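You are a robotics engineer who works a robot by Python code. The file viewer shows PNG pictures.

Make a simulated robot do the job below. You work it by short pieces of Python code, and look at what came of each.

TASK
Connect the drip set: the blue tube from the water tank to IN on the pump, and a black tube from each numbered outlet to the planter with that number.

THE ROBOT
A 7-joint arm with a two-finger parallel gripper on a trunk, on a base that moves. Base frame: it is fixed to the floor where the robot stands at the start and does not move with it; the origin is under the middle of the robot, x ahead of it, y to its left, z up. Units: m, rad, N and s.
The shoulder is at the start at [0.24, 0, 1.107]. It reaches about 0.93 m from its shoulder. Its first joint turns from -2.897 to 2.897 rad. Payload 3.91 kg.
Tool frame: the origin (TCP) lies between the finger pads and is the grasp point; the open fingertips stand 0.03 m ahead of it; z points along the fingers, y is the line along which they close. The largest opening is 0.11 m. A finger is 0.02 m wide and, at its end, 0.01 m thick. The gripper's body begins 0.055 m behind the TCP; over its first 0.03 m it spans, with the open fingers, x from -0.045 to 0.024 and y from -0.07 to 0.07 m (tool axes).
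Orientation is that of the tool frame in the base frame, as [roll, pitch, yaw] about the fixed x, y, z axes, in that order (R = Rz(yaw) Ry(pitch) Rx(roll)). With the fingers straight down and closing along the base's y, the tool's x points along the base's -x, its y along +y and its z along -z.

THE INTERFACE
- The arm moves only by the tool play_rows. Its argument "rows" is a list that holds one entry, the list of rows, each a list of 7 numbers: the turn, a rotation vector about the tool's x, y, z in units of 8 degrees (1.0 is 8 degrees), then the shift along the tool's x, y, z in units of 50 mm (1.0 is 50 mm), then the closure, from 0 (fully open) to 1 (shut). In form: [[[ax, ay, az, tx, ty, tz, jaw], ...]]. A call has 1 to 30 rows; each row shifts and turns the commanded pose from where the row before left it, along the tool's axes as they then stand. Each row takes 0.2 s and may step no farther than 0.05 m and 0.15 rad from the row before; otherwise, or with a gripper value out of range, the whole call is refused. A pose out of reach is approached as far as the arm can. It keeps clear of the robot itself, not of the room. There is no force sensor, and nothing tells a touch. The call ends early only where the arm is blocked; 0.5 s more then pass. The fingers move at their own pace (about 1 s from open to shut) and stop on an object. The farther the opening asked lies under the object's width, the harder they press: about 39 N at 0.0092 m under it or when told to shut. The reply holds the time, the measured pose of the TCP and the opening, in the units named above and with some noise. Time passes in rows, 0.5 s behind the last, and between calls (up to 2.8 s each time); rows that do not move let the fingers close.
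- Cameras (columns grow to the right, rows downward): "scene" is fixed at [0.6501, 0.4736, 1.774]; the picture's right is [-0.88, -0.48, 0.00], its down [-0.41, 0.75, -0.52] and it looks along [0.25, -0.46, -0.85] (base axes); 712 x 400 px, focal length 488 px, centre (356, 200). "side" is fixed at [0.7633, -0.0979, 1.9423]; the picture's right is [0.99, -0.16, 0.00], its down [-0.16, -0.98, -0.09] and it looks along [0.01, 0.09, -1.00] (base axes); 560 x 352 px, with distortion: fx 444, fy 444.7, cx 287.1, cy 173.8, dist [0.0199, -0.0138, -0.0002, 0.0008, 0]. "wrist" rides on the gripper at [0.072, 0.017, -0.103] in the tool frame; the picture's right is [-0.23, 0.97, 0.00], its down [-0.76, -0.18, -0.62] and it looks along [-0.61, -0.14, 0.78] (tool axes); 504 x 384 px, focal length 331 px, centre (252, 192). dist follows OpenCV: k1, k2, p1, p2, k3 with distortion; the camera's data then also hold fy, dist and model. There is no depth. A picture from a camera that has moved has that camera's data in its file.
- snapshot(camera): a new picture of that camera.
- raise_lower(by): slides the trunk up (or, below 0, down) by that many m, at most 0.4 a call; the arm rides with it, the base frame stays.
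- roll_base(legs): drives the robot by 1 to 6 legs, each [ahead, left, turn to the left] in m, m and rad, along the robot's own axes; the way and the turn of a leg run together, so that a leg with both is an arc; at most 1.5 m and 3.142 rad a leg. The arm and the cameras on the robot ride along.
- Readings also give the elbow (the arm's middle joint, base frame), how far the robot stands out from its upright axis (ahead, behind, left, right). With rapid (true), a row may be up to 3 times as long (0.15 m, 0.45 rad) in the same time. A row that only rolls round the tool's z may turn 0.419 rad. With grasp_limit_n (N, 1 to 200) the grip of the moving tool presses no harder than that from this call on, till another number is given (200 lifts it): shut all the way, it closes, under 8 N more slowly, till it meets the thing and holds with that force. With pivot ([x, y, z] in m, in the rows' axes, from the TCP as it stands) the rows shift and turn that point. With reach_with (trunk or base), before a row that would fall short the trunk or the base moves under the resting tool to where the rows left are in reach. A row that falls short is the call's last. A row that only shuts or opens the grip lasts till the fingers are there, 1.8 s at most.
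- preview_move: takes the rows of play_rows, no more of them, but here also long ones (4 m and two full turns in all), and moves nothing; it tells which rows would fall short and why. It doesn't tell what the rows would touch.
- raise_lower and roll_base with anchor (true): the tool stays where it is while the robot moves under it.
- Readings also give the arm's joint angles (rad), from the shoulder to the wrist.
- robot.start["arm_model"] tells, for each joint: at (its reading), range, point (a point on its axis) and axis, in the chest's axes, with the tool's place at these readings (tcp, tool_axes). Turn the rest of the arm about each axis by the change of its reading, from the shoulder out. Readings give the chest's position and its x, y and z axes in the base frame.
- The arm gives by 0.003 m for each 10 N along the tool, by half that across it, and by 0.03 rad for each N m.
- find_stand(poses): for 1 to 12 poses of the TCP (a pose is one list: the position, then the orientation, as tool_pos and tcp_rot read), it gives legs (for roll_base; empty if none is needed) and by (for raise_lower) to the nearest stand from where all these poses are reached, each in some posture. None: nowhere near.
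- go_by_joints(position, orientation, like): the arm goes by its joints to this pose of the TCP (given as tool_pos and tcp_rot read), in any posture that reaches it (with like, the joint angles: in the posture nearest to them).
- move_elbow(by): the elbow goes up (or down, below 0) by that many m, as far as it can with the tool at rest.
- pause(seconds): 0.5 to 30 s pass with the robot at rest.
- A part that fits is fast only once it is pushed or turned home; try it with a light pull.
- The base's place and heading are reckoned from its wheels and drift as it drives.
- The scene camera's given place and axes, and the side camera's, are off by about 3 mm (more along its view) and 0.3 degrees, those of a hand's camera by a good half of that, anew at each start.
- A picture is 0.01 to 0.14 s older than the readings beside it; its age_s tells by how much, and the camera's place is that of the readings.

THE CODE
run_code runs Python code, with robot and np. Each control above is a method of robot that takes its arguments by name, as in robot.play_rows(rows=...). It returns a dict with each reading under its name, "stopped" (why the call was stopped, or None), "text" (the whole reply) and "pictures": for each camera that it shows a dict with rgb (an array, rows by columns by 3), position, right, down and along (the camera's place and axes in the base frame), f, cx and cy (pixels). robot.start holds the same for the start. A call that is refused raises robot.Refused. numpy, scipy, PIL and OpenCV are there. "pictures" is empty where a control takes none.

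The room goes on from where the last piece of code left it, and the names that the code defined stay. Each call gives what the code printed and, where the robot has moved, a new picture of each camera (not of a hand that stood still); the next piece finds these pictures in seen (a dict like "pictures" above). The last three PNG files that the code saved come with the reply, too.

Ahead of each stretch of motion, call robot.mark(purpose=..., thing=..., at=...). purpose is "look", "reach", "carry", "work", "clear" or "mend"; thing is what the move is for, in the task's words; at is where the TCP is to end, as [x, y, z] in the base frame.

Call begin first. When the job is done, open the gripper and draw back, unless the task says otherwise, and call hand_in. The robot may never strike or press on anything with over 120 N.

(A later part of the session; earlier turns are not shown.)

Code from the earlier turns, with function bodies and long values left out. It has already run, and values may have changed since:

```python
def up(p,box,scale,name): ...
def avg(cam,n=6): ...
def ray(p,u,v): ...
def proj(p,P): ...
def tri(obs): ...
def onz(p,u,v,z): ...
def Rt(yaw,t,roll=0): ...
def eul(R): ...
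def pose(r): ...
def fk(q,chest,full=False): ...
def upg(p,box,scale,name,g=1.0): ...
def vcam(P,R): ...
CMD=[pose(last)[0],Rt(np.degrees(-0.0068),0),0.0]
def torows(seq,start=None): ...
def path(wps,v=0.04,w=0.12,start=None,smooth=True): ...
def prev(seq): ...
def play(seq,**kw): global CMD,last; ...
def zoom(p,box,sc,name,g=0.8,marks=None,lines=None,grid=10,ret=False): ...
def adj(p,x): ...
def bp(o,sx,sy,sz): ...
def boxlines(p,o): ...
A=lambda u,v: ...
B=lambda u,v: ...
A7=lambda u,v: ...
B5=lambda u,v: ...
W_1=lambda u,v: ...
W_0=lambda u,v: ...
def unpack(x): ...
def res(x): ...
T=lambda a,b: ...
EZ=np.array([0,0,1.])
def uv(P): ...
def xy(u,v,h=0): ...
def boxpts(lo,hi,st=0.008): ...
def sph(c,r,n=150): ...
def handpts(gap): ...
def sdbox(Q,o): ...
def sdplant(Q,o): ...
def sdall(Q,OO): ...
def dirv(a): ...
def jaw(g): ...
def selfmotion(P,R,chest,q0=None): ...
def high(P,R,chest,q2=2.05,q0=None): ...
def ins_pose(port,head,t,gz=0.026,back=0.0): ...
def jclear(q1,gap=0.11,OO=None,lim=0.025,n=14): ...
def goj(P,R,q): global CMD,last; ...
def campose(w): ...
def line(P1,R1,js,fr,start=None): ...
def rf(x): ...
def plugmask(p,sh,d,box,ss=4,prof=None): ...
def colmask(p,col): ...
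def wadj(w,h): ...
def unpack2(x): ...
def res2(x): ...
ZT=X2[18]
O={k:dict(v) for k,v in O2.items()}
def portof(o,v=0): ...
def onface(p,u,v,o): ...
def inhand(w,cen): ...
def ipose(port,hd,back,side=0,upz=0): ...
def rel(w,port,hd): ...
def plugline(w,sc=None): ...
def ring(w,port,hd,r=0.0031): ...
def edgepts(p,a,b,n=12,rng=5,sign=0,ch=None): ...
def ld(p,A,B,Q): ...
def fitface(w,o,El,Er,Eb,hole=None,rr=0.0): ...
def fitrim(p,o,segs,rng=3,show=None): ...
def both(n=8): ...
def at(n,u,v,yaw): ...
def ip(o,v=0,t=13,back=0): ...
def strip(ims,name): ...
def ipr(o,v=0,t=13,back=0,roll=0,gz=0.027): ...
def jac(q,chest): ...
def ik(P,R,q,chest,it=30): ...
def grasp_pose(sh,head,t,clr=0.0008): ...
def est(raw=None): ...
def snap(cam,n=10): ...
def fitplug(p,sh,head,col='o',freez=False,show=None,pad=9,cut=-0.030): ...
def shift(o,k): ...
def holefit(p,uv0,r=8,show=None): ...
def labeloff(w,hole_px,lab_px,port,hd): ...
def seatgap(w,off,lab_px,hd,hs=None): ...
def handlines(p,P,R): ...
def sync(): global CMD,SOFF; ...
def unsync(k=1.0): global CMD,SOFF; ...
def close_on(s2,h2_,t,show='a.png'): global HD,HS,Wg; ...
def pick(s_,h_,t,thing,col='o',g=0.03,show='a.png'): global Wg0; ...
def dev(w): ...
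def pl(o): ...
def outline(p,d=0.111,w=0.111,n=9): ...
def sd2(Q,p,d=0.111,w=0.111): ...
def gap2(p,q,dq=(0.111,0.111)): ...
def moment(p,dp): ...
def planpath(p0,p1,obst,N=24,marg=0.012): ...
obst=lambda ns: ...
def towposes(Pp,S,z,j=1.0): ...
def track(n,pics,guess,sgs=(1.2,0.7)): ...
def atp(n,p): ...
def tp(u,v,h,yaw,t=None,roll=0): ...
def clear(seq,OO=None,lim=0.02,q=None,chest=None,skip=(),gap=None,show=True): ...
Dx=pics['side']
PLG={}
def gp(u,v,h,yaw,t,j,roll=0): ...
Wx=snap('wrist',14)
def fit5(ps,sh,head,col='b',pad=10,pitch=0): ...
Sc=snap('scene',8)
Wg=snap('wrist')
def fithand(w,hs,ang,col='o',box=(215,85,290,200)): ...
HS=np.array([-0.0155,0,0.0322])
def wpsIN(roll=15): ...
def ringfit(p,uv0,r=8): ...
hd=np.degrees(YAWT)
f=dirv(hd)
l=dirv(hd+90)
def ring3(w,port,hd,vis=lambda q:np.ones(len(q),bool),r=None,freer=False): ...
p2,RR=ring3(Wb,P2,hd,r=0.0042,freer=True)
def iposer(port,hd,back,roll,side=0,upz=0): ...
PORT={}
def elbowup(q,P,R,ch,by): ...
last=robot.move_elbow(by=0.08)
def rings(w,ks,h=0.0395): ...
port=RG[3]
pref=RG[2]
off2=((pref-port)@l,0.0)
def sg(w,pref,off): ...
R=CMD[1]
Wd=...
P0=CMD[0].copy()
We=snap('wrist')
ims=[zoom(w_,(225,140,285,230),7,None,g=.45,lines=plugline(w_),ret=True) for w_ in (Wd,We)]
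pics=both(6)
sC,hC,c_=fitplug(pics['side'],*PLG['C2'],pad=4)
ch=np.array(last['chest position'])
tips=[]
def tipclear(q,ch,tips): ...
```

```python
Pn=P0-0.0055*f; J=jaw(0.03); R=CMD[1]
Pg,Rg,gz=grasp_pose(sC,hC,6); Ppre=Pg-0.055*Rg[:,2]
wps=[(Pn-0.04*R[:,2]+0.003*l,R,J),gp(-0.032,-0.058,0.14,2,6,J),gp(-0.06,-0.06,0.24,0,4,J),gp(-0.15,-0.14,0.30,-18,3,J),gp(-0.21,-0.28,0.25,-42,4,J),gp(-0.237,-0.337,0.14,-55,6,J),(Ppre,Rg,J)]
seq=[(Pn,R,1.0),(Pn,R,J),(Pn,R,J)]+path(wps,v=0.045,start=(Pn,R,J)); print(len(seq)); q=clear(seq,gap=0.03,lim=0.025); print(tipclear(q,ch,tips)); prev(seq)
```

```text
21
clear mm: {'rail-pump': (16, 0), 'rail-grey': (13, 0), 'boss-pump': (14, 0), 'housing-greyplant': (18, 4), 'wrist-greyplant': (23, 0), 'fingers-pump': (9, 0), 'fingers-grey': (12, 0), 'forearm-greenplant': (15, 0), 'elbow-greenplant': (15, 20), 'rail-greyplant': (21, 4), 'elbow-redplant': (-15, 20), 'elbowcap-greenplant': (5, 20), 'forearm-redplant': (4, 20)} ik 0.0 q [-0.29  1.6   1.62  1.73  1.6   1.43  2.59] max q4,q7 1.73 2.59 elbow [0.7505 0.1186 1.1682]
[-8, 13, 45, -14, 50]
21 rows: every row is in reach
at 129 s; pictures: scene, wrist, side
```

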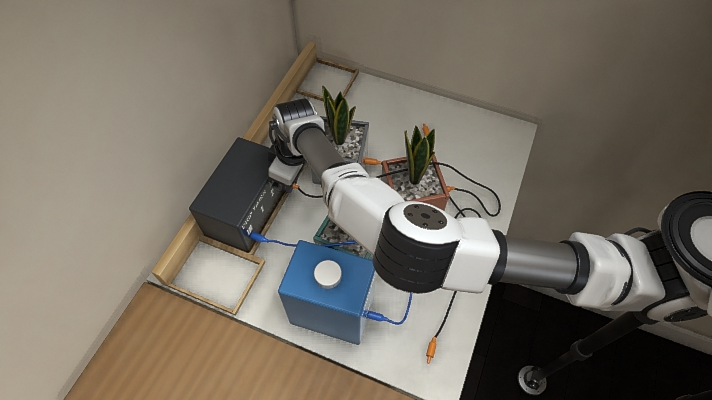

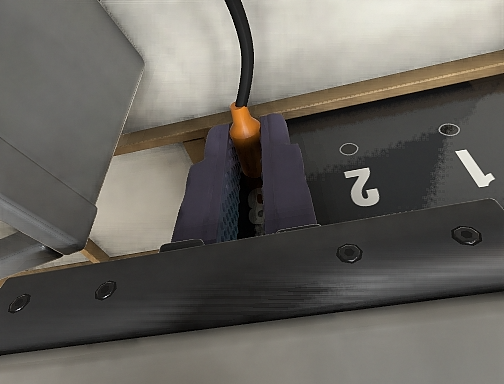

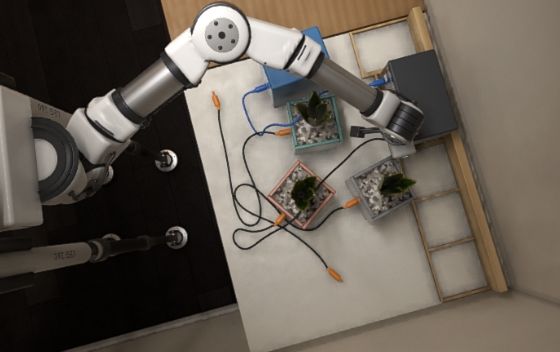

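```python
Ppre=Pg-0.10*Rg[:,2]
wps=[(Pn-0.04*R[:,2]+0.003*l,R,J),gp(-0.032,-0.055,0.14,2,6,J),gp(-0.06,-0.058,0.24,0,4,J),gp(-0.15,-0.14,0.295,-18,3,J),gp(-0.21,-0.28,0.25,-42,4,J),(Ppre,Rg,J)]
seq=[(Pn,R,1.0),(Pn,R,J),(Pn,R,J)]+path(wps,v=0.045,start=(Pn,R,J)); print(len(seq)); q=clear(seq,gap=0.03,lim=0.025); print(tipclear(q,ch,tips))
for by in (0.08,0.11,0.14):
    qh=elbowup(q,Ppre,Rg,ch,by); print(by,np.round(qh,2))
    for fr in ([.2,.5,.8,.95,1],[.3,.7,.93,1]):
        q3=clear(line(Pg,Rg,J,fr,start=seq[-1])+[(Pg,Rg,1)],q=qh,gap=.03,lim=.02); print(tipclear(q3,ch,tips))
```

```text
20
clear mm: {'rail-pump': (16, 0), 'rail-grey': (13, 0), 'boss-pump': (14, 0), 'housing-greyplant': (18, 3), 'wrist-greyplant': (23, 0), 'fingers-pump': (9, 0), 'fingers-grey': (12, 0), 'forearm-greenplant': (15, 0), 'elbow-greenplant': (19, 0), 'rail-greyplant': (22, 4), 'cam-greenplant': (24, 5), 'elbow-redplant': (20, 19), 'elbowcap-greenplant': (22, 19)} ik 0.0 q [-0.31  1.66  1.56  1.74  1.53  1.48  2.59] max q4,q7 1.74 2.59 elbow [0.7482 0.1229 1.1917]
[24, 46, 76, 19, 83]
0.08 [-0.28  1.92  1.78  1.74  1.31  1.23  2.63]
clear mm: {'forearm-redplant': (-7, 4), 'elbow-redplant': (-10, 4), 'fingers-table': (2, 4)} ik 0.0 q [-0.21  1.77  1.92  1.69  1.46  1.11  2.6 ] max q4,q7 1.74 2.62 elbow [0.7499 0.0911 1.2187]
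[-1, 11, 36, -6, 53]
clear mm: {'forearm-redplant': (-7, 3), 'elbow-redplant': (-9, 3), 'fingers-table': (2, 3)} ik 0.0001 q [-0.21  1.78  1.93  1.69  1.46  1.11  2.6 ] max q4,q7 1.74 2.62 elbow [0.7498 0.0905 1.2199]
[0, 12, 37, -6, 54]
0.11 [-0.26  2.01  1.87  1.74  1.21  1.13  2.67]
clear mm: {'forearm-redplant': (0, 4), 'elbow-redplant': (1, 4), 'fingers-table': (2, 4)} ik 0.0002 q [-0.19  1.83  1.98  1.69  1.4   1.05  2.61] max q4,q7 1.74 2.64 elbow [0.7474 0.0832 1.2362]
[10, 21, 43, 4, 62]
clear mm: {'fingers-table': (2, 3), 'forearm-redplant': (2, 3), 'elbow-redplant': (3, 3)} ik 0.0001 q [-0.19  1.84  1.99  1.69  1.39  1.04  2.61] max q4,q7 1.74 2.64 elbow [0.7467 0.0813 1.24  ]
[13, 23, 44, 7, 65]
0.14 [-0.21  2.11  1.98  1.74  1.1   1.03  2.71]
clear mm: {'fingers-table': (2, 4), 'forearm-redplant': (7, 5), 'elbow-redplant': (10, 5)} ik 0.0001 q [-0.17  1.88  2.03  1.69  1.35  1.    2.62] max q4,q7 1.74 2.69 elbow [0.7444 0.0751 1.2514]
[20, 30, 49, 14, 71]
clear mm: {'fingers-table': (2, 3), 'forearm-redplant': (8, 4), 'elbow-redplant': (11, 4)} ik 0.0001 q [-0.16  1.88  2.04  1.69  1.34  0.99  2.62] max q4,q7 1.74 2.68 elbow [0.7437 0.0735 1.2543]
[22, 32, 50, 16, 73]
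at 129 s; pictures: none, as the robot has not moved
```

```python
Ppre=Pg-0.108*Rg[:,2]; wps[-1]=(Ppre,Rg,J)
seq=[(Pn,R,1.0),(Pn,R,J),(Pn,R,J)]+path(wps,v=0.045,start=(Pn,R,J)); q=clear(seq,gap=0.03,lim=0.025)
robot.mark(purpose="clear",thing="plug in outlet 3",at=seq[5][0].tolist())
play(seq[:6]); Wr=snap('wrist',4); zoom(Wr,(100,20,504,260),3,'b.png',g=.6)
robot.mark(purpose="reach",thing="free plug of planter 2's black tube",at=Pg.tolist())
play(seq[6:])
last=robot.move_elbow(by=0.14); print(last['joint angles'],last['elbow'],last['tool_pos'],last['stopped'])
sync(); Ww=snap('wrist'); s_,h_,c_=fitplug(Ww,sC,hC,show='a.png'); print(s_,h_,c_); print(fit5([Ww],s_,h_,col='o'))
```

```text
clear mm: {'rail-pump': (16, 0), 'rail-grey': (13, 0), 'boss-pump': (14, 0), 'housing-greyplant': (18, 3), 'wrist-greyplant': (23, 0), 'fingers-pump': (9, 0), 'fingers-grey': (12, 0), 'forearm-greenplant': (15, 0), 'elbow-greenplant': (19, 0), 'rail-greyplant': (22, 4), 'cam-greenplant': (24, 5)} ik 0.0001 q [-0.31  1.67  1.54  1.75  1.52  1.49  2.59] max q4,q7 1.75 2.59 elbow [0.7477 0.1235 1.1954]
t 130.6 pos [1.0298 0.0562 1.0239] err mm [ 3.4  5.1 -4.8] rot err deg [-0.21 -0.    0.18] gap 0.0304 q [-0.639, 1.934, 1.878, 1.304, 1.201, 1.309, 2.414] elbow [0.6908, 0.2226, 1.2769] stopped None
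t 133.9 pos [ 0.8458 -0.2437  0.9988] err mm [1.9 1.6 0.4] rot err deg [-0.22 -0.21  0.1 ] gap 0.0304 q [-0.323, 1.745, 1.611, 1.745, 1.461, 1.408, 2.602] elbow [0.7444, 0.1238, 1.2197] stopped None
[-0.222, 2.147, 1.997, 1.745, 1.061, 1.019, 2.735] [0.7078, 0.0805, 1.3419] [0.846, -0.2434, 0.9992] None
sync mm [2.3 1.3 1.2] deg [-0.18 -0.09  0.12] cum [-1.3  3.2  3.7]
[ 0.8625 -0.2681  0.8648] -50.55679783859115 6.623916841426312
(array([ 0.8624, -0.2679,  0.8653]), np.float64(-50.37078661322596), np.float64(0.9356371877547408), np.float64(5.7218006506563475))
at 135 s; pictures: scene, wrist, side, b.png, a.png
```

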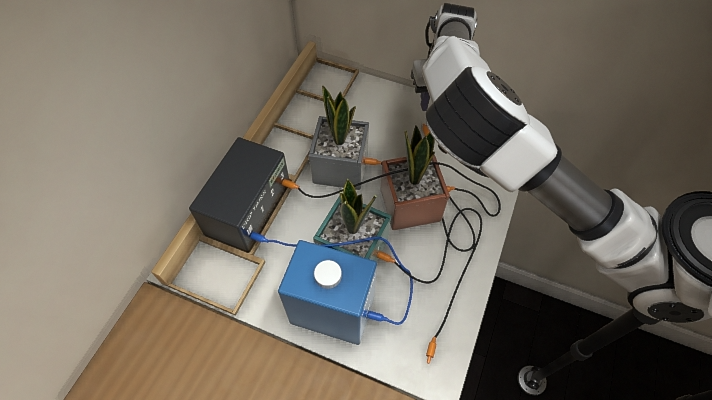

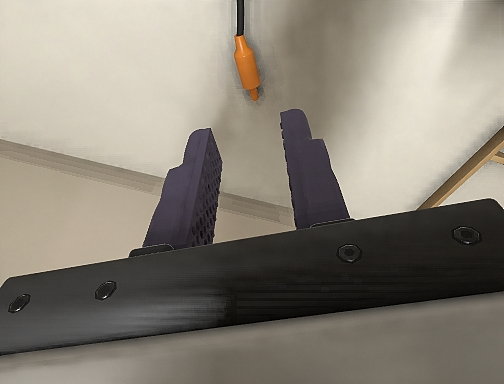

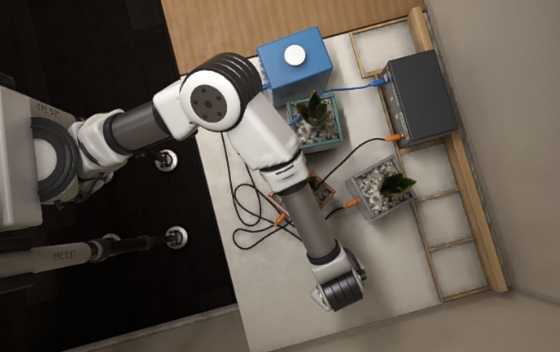

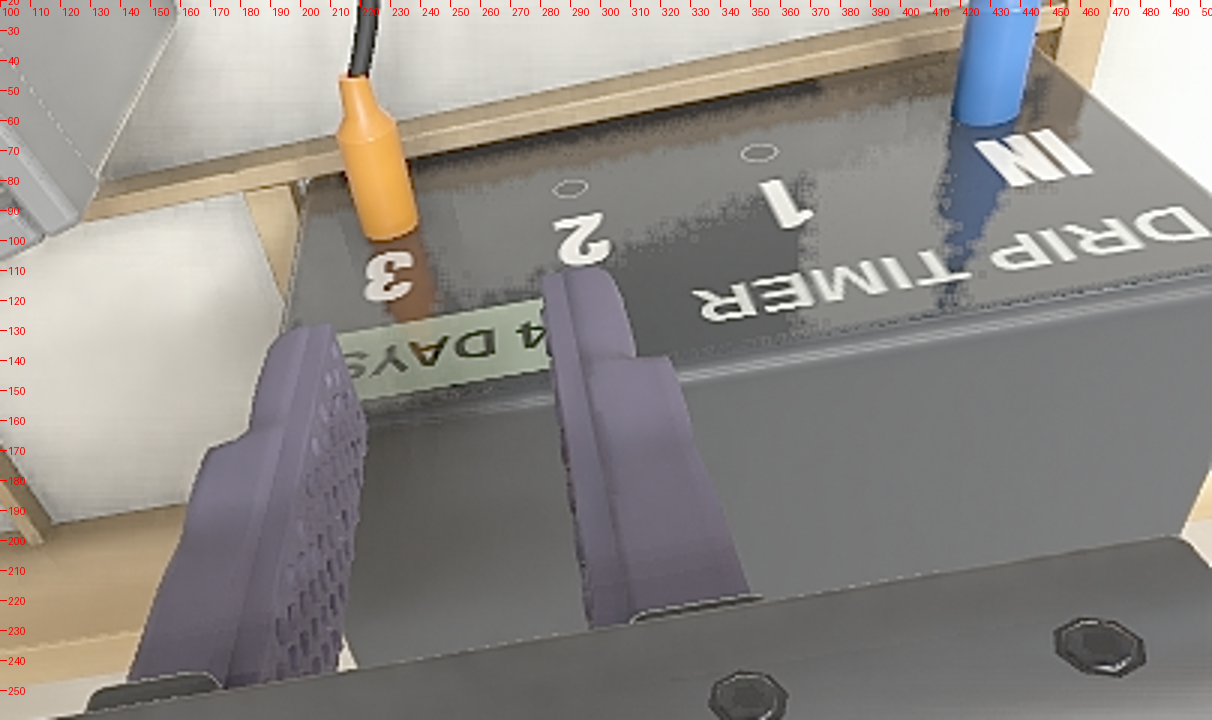

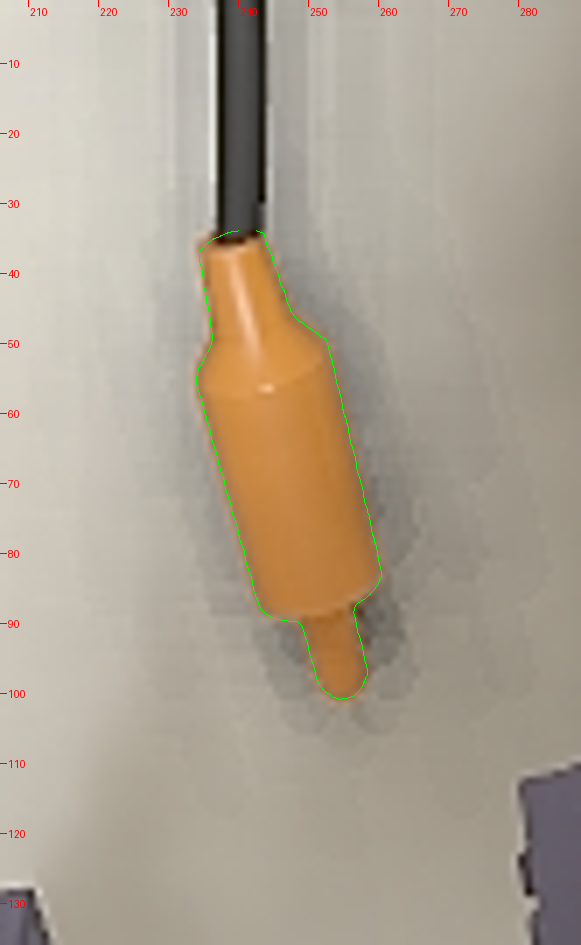

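```python
Pg,Rg,gz=grasp_pose(s_,h_,6); q3=clear(line(Pg,Rg,J,[.3,.62,.87,1])+[(Pg,Rg,1)]*2,gap=.03,lim=.02); print(tipclear(q3,ch,tips))
ok=pick(s_,h_,6,"free plug of planter 2's black tube"); print(ok); print(fithand(Wg,HS,6,'o')); print(tipclear(np.array(last['joint angles']),np.array(last['chest position']),tips))
```

```text
clear mm: {'fingers-table': (2, 3), 'forearm-redplant': (10, 5), 'elbow-redplant': (13, 5)} ik 0.0002 q [-0.16  1.89  2.05  1.7   1.34  0.98  2.61] max q4,q7 1.74 2.71 elbow [0.7436 0.072  1.2571]
[23, 32, 49, 16, 73]
t 136.4 pos [ 0.8478 -0.2515  0.894 ] err mm [-3.1  2.5  2.8] rot err deg [-0.11  0.02 -0.19] gap 0.0304 q [-0.215, 1.817, 1.963, 1.709, 1.421, 1.066, 2.595] elbow [0.7492, 0.0883, 1.2348] stopped None
sync mm [-2.5  2.3  2.7] deg [-0.1   0.03 -0.3 ] cum [-2.9  3.2  3.8]
refit [-0.0001 -0.      0.    ] -50.30428105110202 28.942863120908253 lowest corner 0.0036467697549581457 centre in tool [-0.0064  0.0004  0.0299]
t 137.4 pos [ 0.8516 -0.2536  0.8904] err mm [ 0.9  0.5 -0.4] rot err deg [ 0.09 -0.04 -0.03] gap 0.0125 q [-0.206, 1.81, 1.969, 1.695, 1.422, 1.066, 2.592] elbow [0.7465, 0.0873, 1.2336] stopped None
sync mm [ 0.2  0.8 -0.3] deg [-0.02  0.02 -0.11] cum [-2.7  4.   3.5]
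in hand [-0.0159  0.      0.0276] [-0.9945  0.      0.1045] lowest 0.0003214276793508386
True
fit [-0.0152 -0.      0.0281] tilt 5.700345511185584 43.96744315037097
(array([-0.0152, -0.    ,  0.0281]), array([-0.9951,  0.    ,  0.0993]))
[6, 19, 40, 0, 60]
at 137 s; pictures: scene, wrist, side, a.png
```

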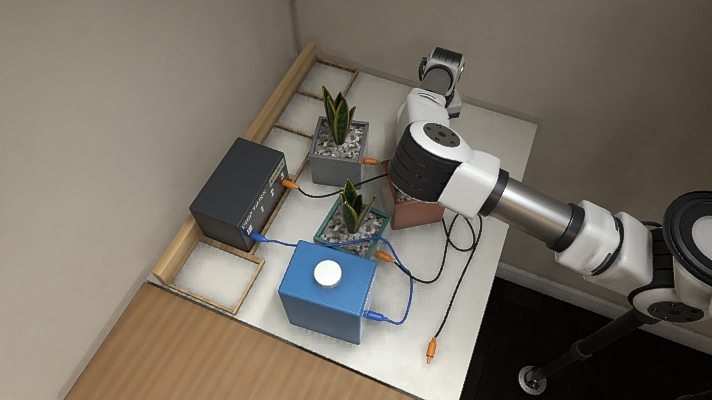

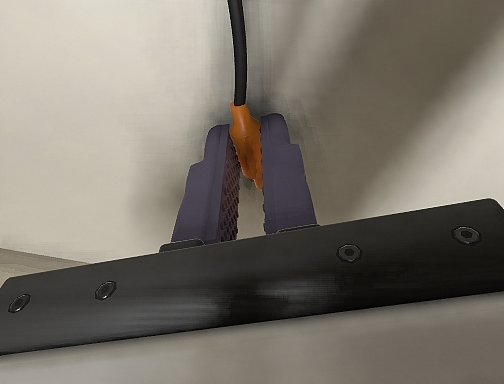

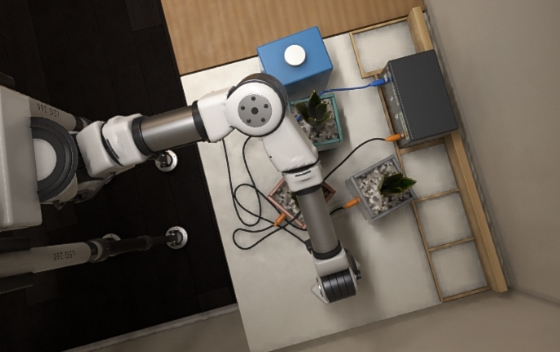

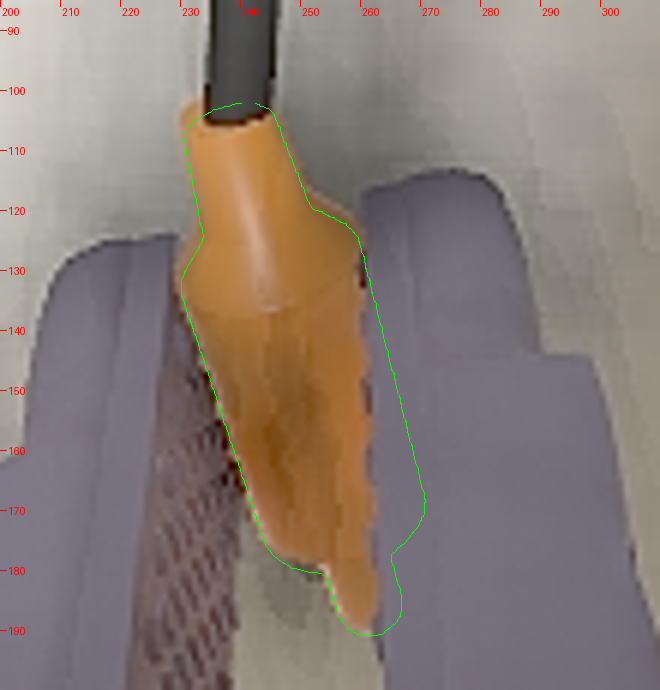

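```python
a_=np.radians(6); HD=np.array([-np.cos(a_),0,np.sin(a_)]); HS=np.array([-0.0150,0,0.0276])
zoom(Wg,(200,85,310,200),6,'b.png',g=0.6,lines=plugline(Wg))
zoom(Wx,(160,0,340,150),6,'a.png',g=.45)
S0=uv(CMD[0]+CMD[1]@HS); print(S0)
w1=[tp(S0[0]+0.002,S0[1],0.06,-55,4),tp(-0.205,-0.325,0.15,-25,2),tp(-0.185,-0.25,0.21,10,2),tp(-0.17,-0.17,0.225,25,2),tp(-0.115,-0.075,0.225,22,2),tp(-0.05,-0.03,0.195,8,2),tp(-0.033,-0.02,0.13,0,2),tp(-0.032,-0.018,0.095,0,3)]
seq=path(w1,v=0.04); print(len(seq)); q=clear(seq,gap=0.013,lim=0.03)
s2_=path([tp(-0.032,-0.018,0.04,0,5)],v=.025,start=seq[-1])
for by in (0.0,0.05,0.08):
    qh=elbowup(q,*seq[-1][:2],ch,by); print(by,np.round(qh,2)); clear(s2_,q=qh,gap=.013,lim=.03)
```

```text
[-0.2301 -0.3553  0.0065]
21
clear mm: {'fingers-table': (27, 0), 'forearm-redplant': (18, 0), 'elbow-redplant': (17, 0), 'fingers-redplant': (23, 12), 'fingers-greyplant': (24, 13), 'cam-greenplant': (4, 19)} ik 0.0001 q [-0.74  1.65  1.61  1.36  1.52  1.51  2.43] max q4,q7 1.69 2.61 elbow [0.6842 0.264  1.1886]
0.0 [-0.74  1.66  1.62  1.36  1.5   1.51  2.43]
clear mm: {'cam-greenplant': (6, 0), 'forearm-greenplant': (0, 2), 'elbow-greenplant': (16, 2), 'boss-pump': (16, 2)} ik 0.0 q [-0.75  1.59  1.68  1.39  1.59  1.4   2.4 ] max q4,q7 1.39 2.42 elbow [0.6817 0.2691 1.1644]
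0.05 [-0.72  1.82  1.82  1.36  1.3   1.35  2.45]
clear mm: {'cam-greenplant': (6, 0), 'forearm-greenplant': (9, 2), 'boss-pump': (16, 2), 'elbow-greenplant': (28, 2)} ik 0.0 q [-0.72  1.75  1.88  1.39  1.39  1.24  2.41] max q4,q7 1.39 2.44 elbow [0.6851 0.2577 1.2149]
0.08 [-0.68  1.92  1.95  1.36  1.17  1.25  2.49]
clear mm: {'cam-greenplant': (6, 0), 'forearm-greenplant': (15, 2), 'boss-pump': (16, 2)} ik 0.0001 q [-0.68  1.84  2.    1.39  1.26  1.14  2.44] max q4,q7 1.39 2.47 elbow [0.6874 0.2449 1.2432]
at 137 s; pictures: b.png, a.png
```

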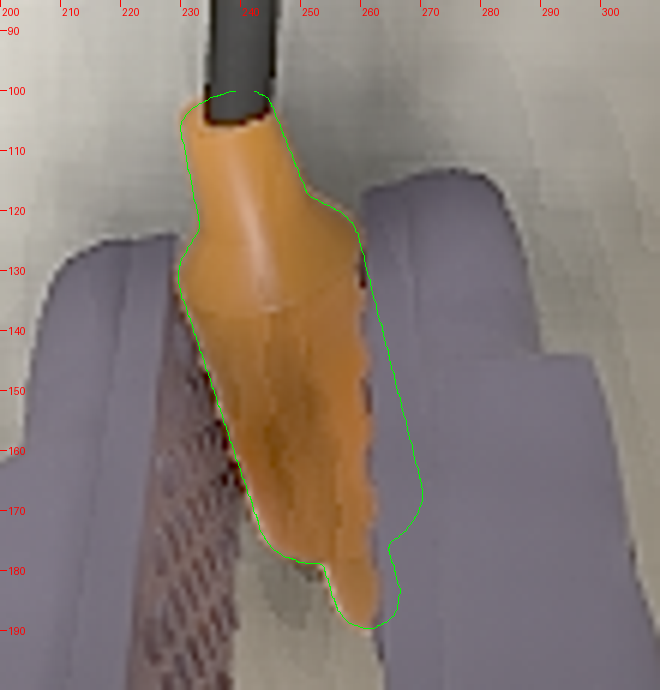

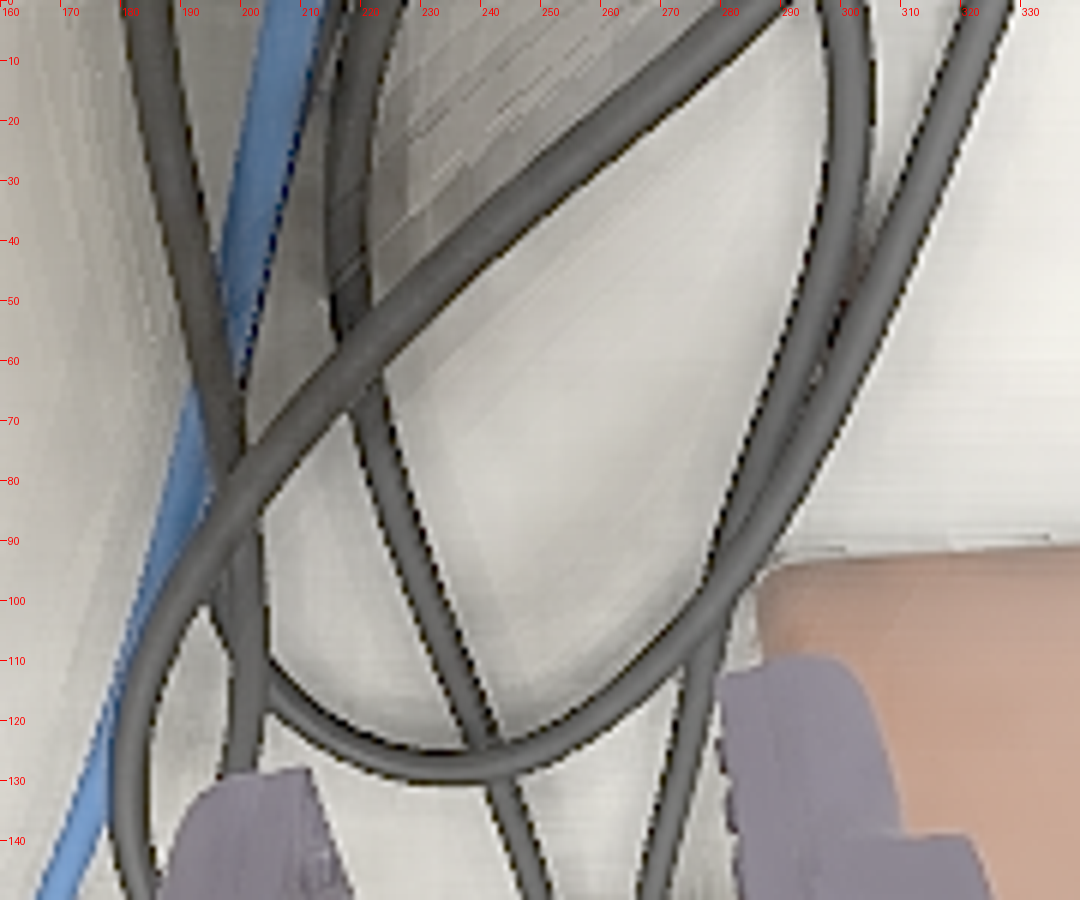

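```python
w1=[tp(S0[0]+0.002,S0[1],0.06,-55,4),tp(-0.2,-0.325,0.15,-25,2),tp(-0.18,-0.25,0.21,10,2),tp(-0.168,-0.17,0.225,25,2),tp(-0.115,-0.08,0.225,22,2),tp(-0.048,-0.042,0.195,12,2),tp(-0.031,-0.034,0.135,9,2),tp(-0.031,-0.027,0.095,7,3)]
unsync(1.0)
seq=path(w1,v=0.04); print(len(seq)); q=clear(seq,gap=0.013,lim=0.03)
qh=elbowup(q,*seq[-1][:2],ch,0.09); clear(path([tp(-0.032,-0.018,0.04,0,5)],v=.025,start=seq[-1]),q=qh,gap=.013,lim=.03)
robot.mark(purpose="carry",thing="planter 2's black tube to outlet 2",at=ipose(PORT[2],hd,0)[0].tolist())
play(seq); pics=both(6); zoom(pics['side'],(190,60,440,310),4,'a.png',g=0.7); zoom(pics['scene'],(240,90,520,340),4,'b.png',g=0.7); Wa=snap('wrist'); zoom(Wa,(100,0,420,260),3,'c.png',g=.6,lines=plugline(Wa)+[ring(Wa,PORT[k],hd,RR) for k in PORT])
o_=track('red',pics,O['red'])
```

```text
21
clear mm: {'fingers-table': (23, 0), 'forearm-redplant': (16, 0), 'elbow-redplant': (14, 0), 'fingers-redplant': (25, 12), 'fingers-greyplant': (24, 13), 'cam-greenplant': (9, 20)} ik 0.0001 q [-0.72  1.66  1.62  1.35  1.51  1.51  2.29] max q4,q7 1.68 2.61 elbow [0.6894 0.2565 1.1918]
clear mm: {'cam-greenplant': (8, 0), 'boss-pump': (16, 2), 'forearm-greenplant': (16, 2)} ik 0.0001 q [-0.68  1.86  2.03  1.39  1.24  1.13  2.44] max q4,q7 1.39 2.44 elbow [0.6879 0.2417 1.2487]
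t 142.1 pos [1.0088 0.0784 0.9832] err mm [-3.   2.6  3.3] rot err deg [ 0.17 -0.06  0.3 ] gap 0.0125 q [-0.735, 1.691, 1.648, 1.36, 1.478, 1.487, 2.286] elbow [0.6859, 0.2601, 1.2014] stopped None
red uv [-0.2679 -0.1448] yaw(table) 34.9 moved mm 138.0 turned 30.9 match 0.38
at 142 s; pictures: scene, wrist, side, a.png, b.png, c.png
```

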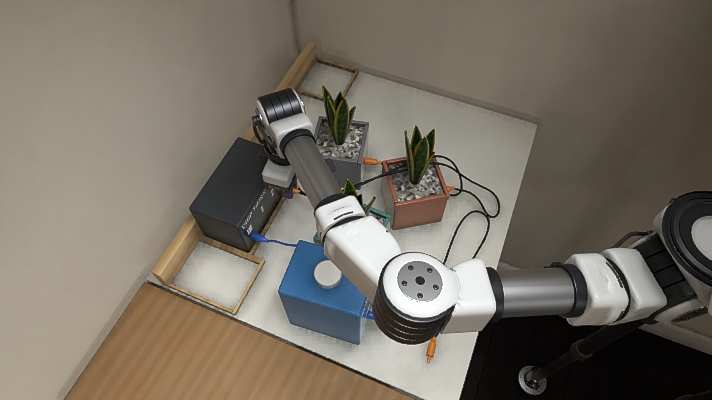

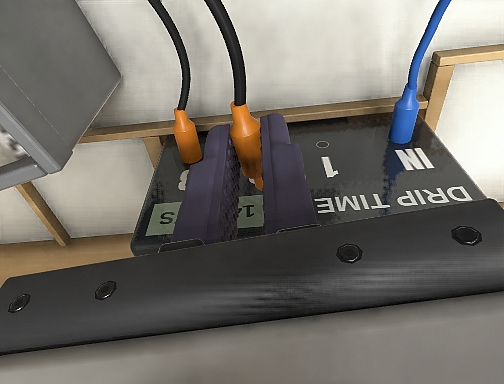

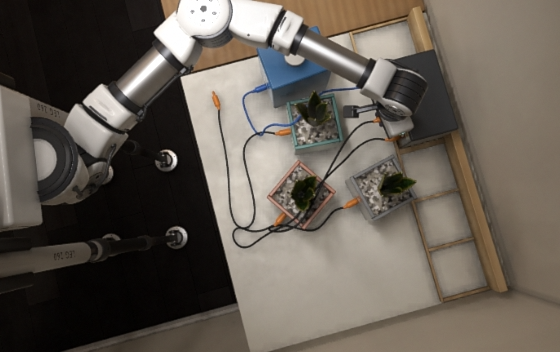

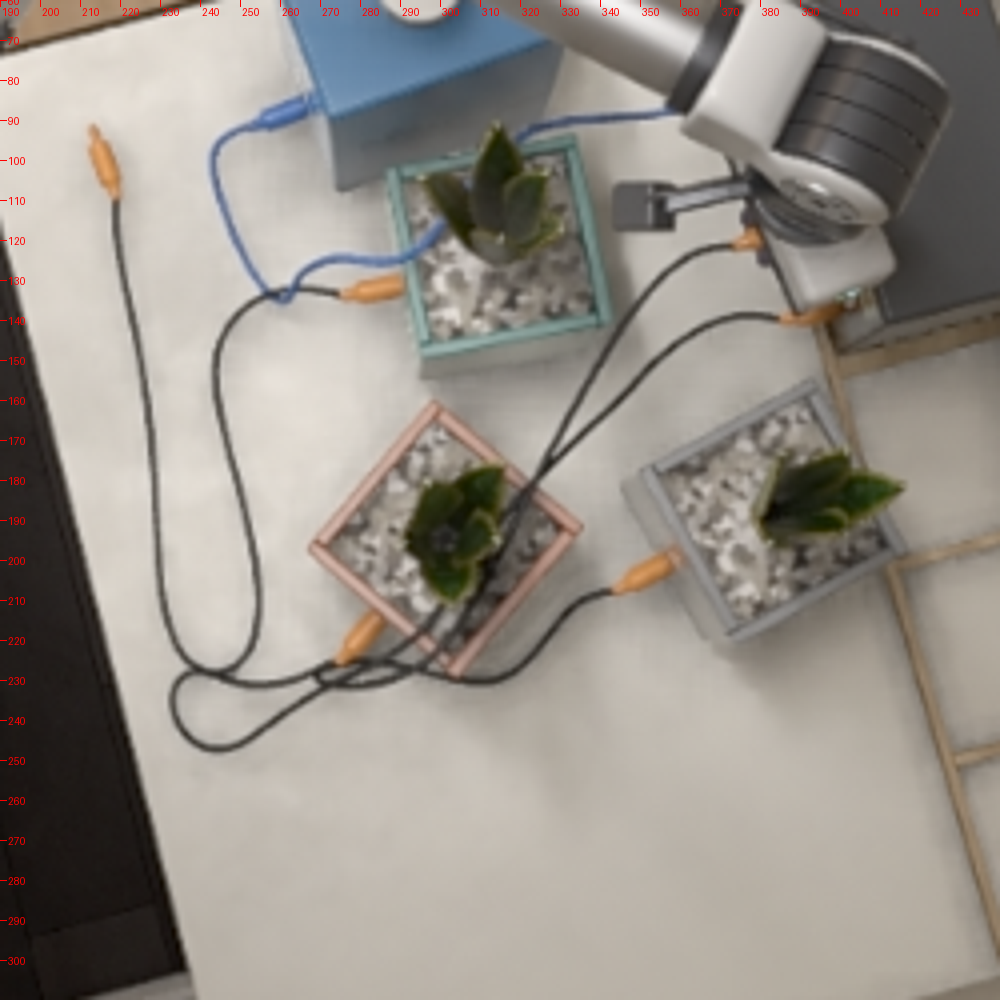

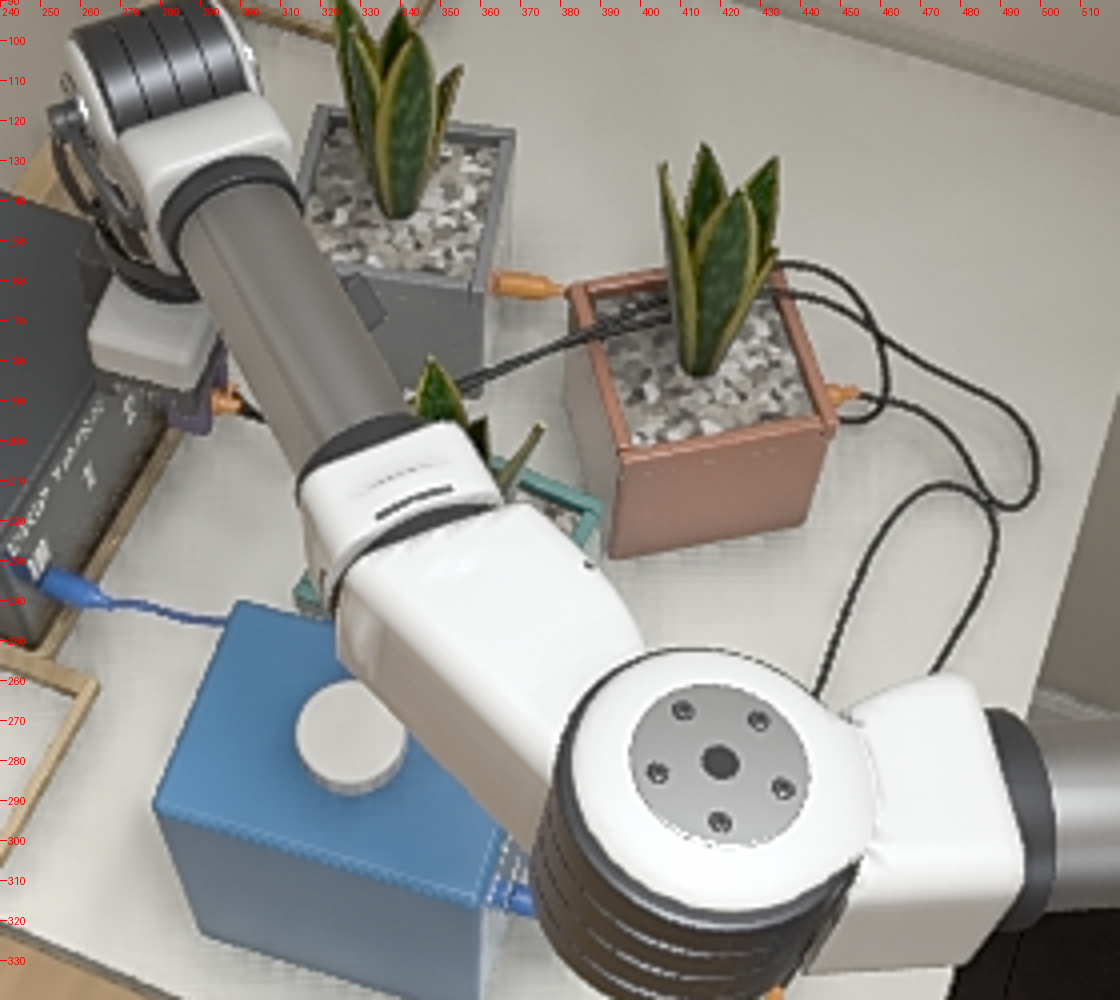

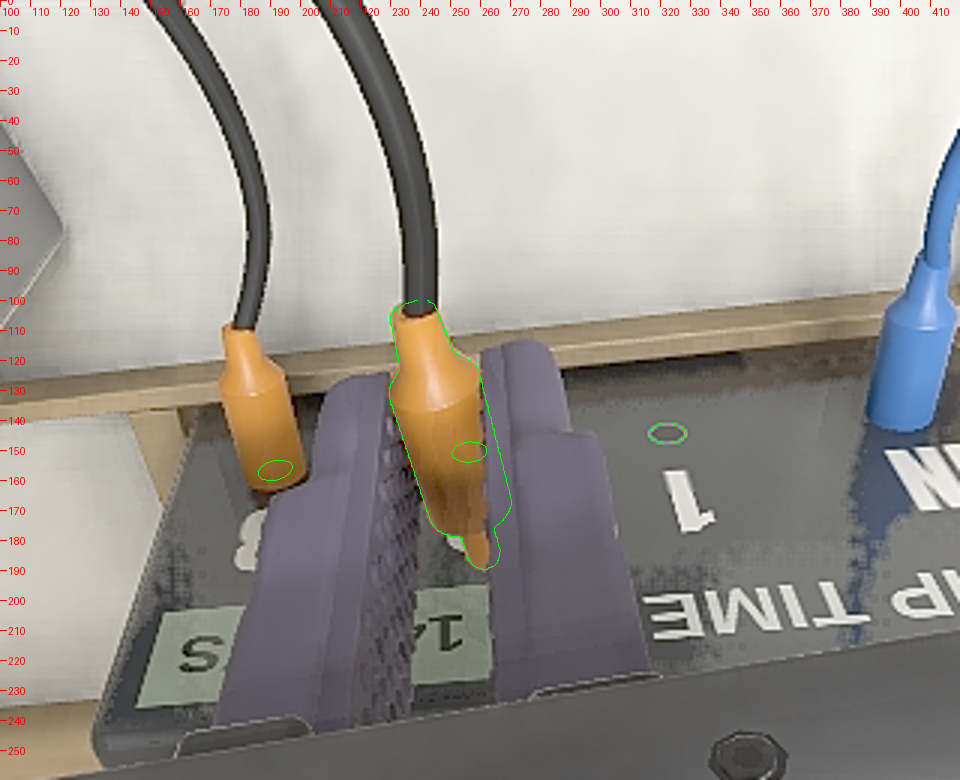

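```python
last=robot.move_elbow(by=0.08); print(last['joint angles'],last['elbow'],last['tool_pos'],last['stopped'])
P,R,_=tp(-0.031,-0.0195,0.039,0,5.5)
seq=path([(P,R,1.0)],v=.022); clear(seq,gap=.013,lim=.03)
play(seq); Wb=snap('wrist'); dev(Wb); print(uv(Wb['P']+Wb['R']@HS))
zoom(Wb,(140,100,440,260),4,'a.png',g=.6,lines=plugline(Wb)+[ring(Wb,PORT[k],hd,RR) for k in PORT])
RG=rings(Wb,(1,2))
```

```text
[-0.663, 1.957, 2.005, 1.361, 1.122, 1.225, 2.361] [0.6847, 0.2293, 1.2803] [1.0086, 0.0783, 0.9834] None
clear mm: {'cam-greenplant': (8, 0), 'forearm-greenplant': (14, 2), 'boss-pump': (15, 2)} ik 0.0 q [-0.68  1.86  2.02  1.41  1.26  1.13  2.43] max q4,q7 1.41 2.43 elbow [0.6885 0.2442 1.2457]
t 144.3 pos [1.0032 0.0887 0.9237] err mm [-6.4  3.5  0.5] rot err deg [-0.04  0.11 -0.05] gap 0.0125 q [-0.714, 1.848, 1.997, 1.426, 1.276, 1.134, 2.424] elbow [0.6813, 0.2506, 1.2442] stopped None
dev along,left,up mm [-5.6  4.3  0.7]
[-0.0367 -0.0153  0.0396]
1 [-0.0045  0.0198  0.0395]
2 [-0.0044 -0.0242  0.0395]
at 144 s; pictures: scene, wrist, side, a.png
```

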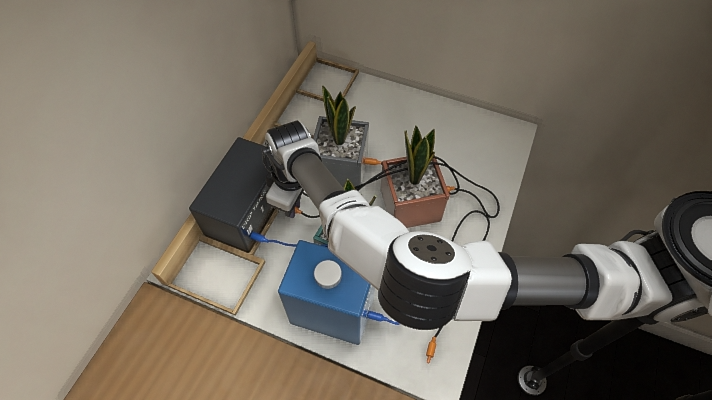

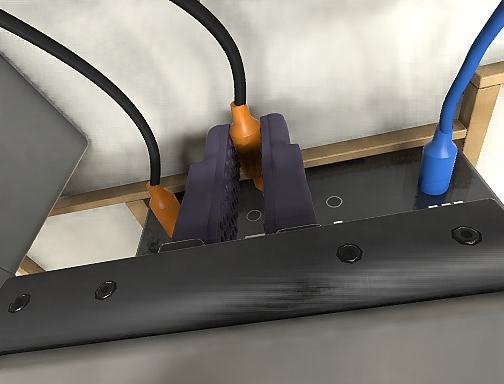

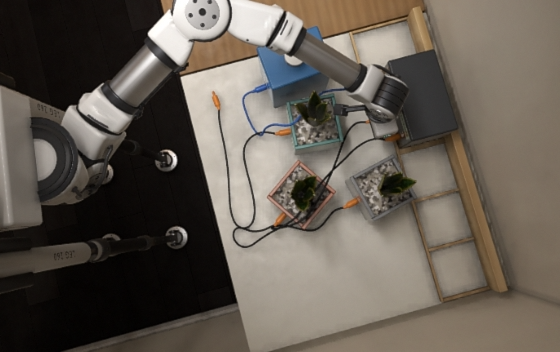

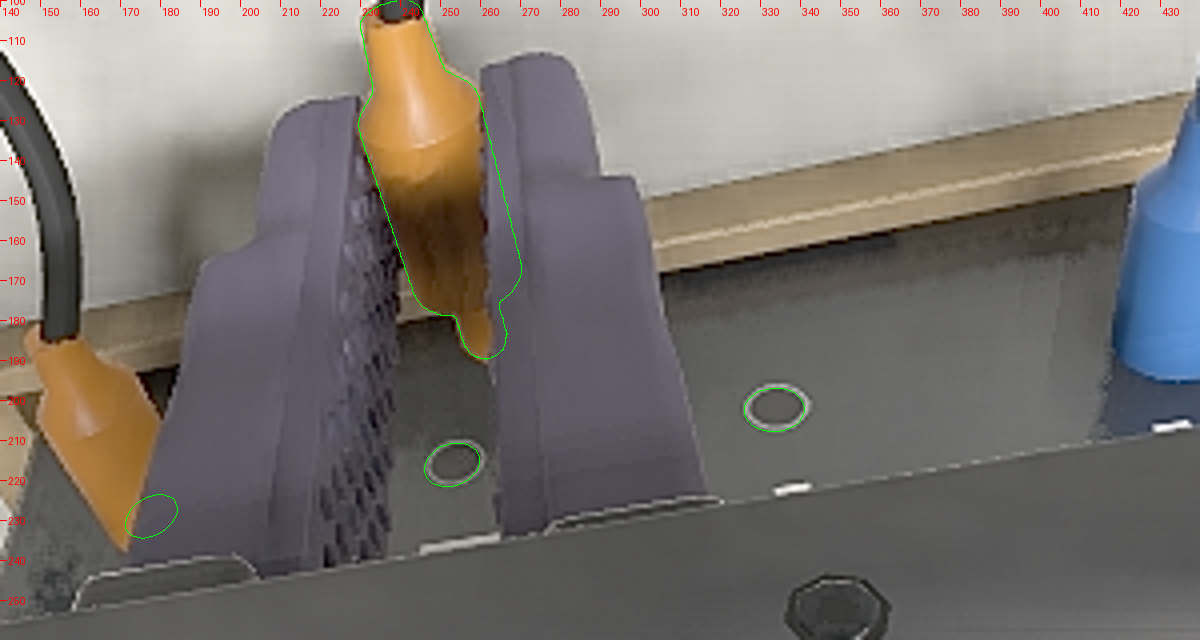

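```python
port=RG[2]; pref=RG[1]; off2=((pref-port)@l,0.0); print(off2)
sync()
P,R=ipose(port,hd,0.0185,side=0.0003)
seq=line(P,R,1.0,[.5,.85,1]); clear(seq,gap=.013,lim=.02)
play(seq); Wc=snap('wrist'); dev(Wc); rel(Wc,port,hd); print(sg(Wc,pref,off2)); rings(Wc,(1,))
zoom(Wc,(225,150,285,230),12,'b.png',g=.6,lines=[ring(Wc,port,hd,RR)]+plugline(Wc))
```

```text
(np.float64(0.043956920714707824), 0.0)
sync mm [-6.   3.7  0.7] deg [-0.17  0.07 -0.03] cum [-6.   3.7  0.7]
clear mm: {'boss-pump': (13, 2), 'cam-greenplant': (10, 0), 'forearm-greenplant': (14, 0)} ik 0.0001 q [-0.67  1.83  2.    1.37  1.28  1.14  2.43] max q4,q7 1.4 2.43 elbow [0.6922 0.2405 1.2384]
t 145.2 pos [1.0186 0.0807 0.9255] err mm [ 0.8 -0.9  2. ] rot err deg [-0.04  0.09  0.07] gap 0.0125 q [-0.672, 1.833, 1.997, 1.363, 1.278, 1.148, 2.438] elbow [0.6925, 0.2366, 1.2372] stopped None
dev along,left,up mm [1.  0.  1.4]
nose tip from hole mm: along -4.6 left 0.3 up 1.4 | heading err 0.00 pitch -0.13
[16.72 -0.79]
1 [-0.0039  0.0196  0.0395]
at 145 s; pictures: scene, wrist, side, b.png
```

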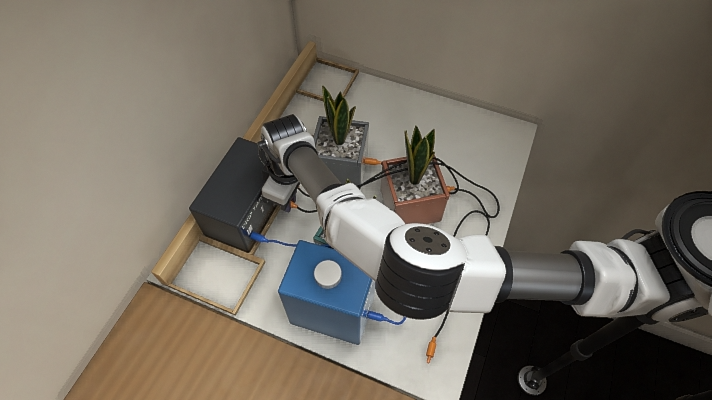

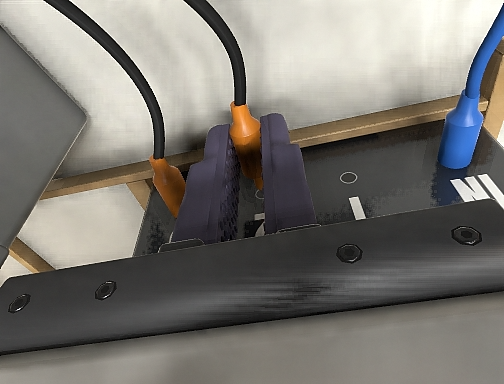

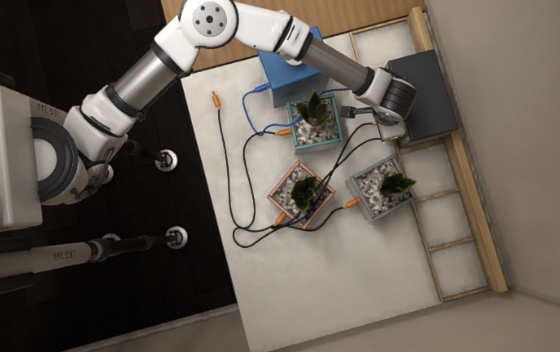

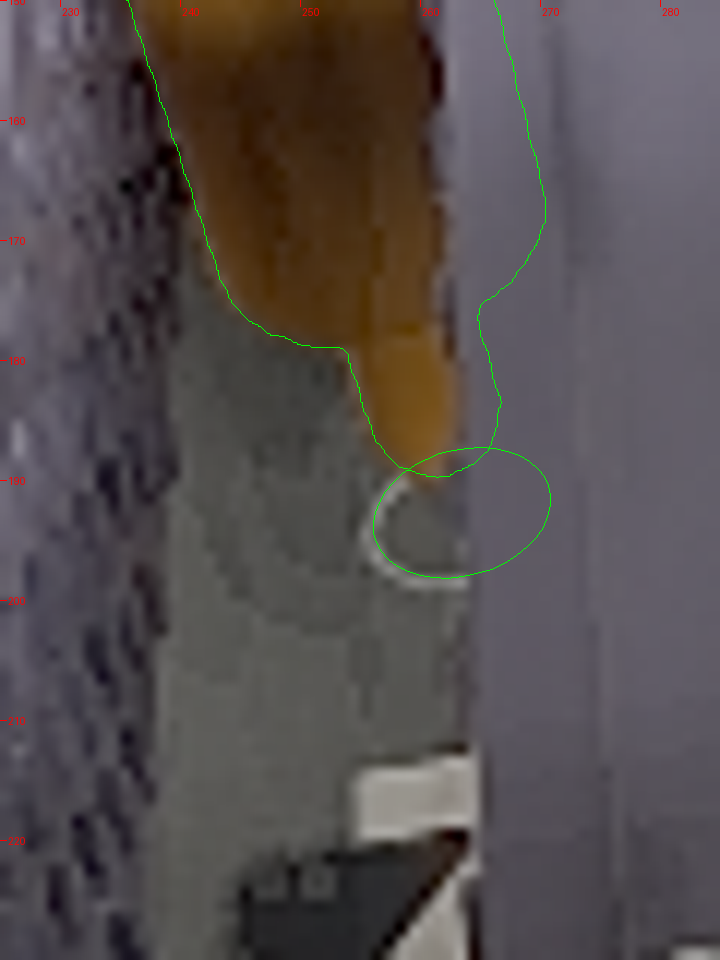

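```python
robot.mark(purpose="work",thing="planter 2's tube into outlet 2",at=ipose(port,hd,0)[0].tolist())
P0=CMD[0]-0.0006*l-0.0012*EZ; R=CMD[1]
play([(P0+k*f,R,1.0) for k in (0.002,0.007,0.012)]); Wd=snap('wrist',4); dev(Wd); rel(Wd,port,hd); g1=sg(Wd,pref,off2); print(g1)
if g1[0]<9.5:
    play([(P0+k*f,R,1.0) for k in (0.017,0.0215,0.0245)]); Wd=snap('wrist'); dev(Wd); rel(Wd,port,hd); print(sg(Wd,pref,off2))
zoom(Wd,(200,80,460,260),4,'a.png',g=.6,lines=plugline(Wd))
```

```text
t 146.2 pos [1.0317 0.0814 0.9234] err mm [ 1.9 -0.8  1.1] rot err deg [0.23 0.35 0.21] gap 0.0125 q [-0.642, 1.813, 1.997, 1.297, 1.274, 1.168, 2.468] elbow [0.7001, 0.2305, 1.2318] stopped None
dev along,left,up mm [ 1.1 -0.1  1.2]
nose tip from hole mm: along 7.4 left -0.2 up -0.2 | heading err 0.08 pitch -0.31
[5.9  0.08]
t 147.0 pos [1.0376 0.0823 0.9237] err mm [-4.7 -1.1  1.4] rot err deg [0.47 0.84 0.07] gap 0.0125 q [-0.618, 1.798, 1.997, 1.243, 1.265, 1.189, 2.494] elbow [0.7029, 0.2241, 1.2272] stopped None
dev along,left,up mm [-4.7 -0.3  1.8]
nose tip from hole mm: along 13.9 left -0.3 up 0.2 | heading err 0.14 pitch -0.79
[-0.83  0.09]
at 147 s; pictures: scene, wrist, side, a.png
```

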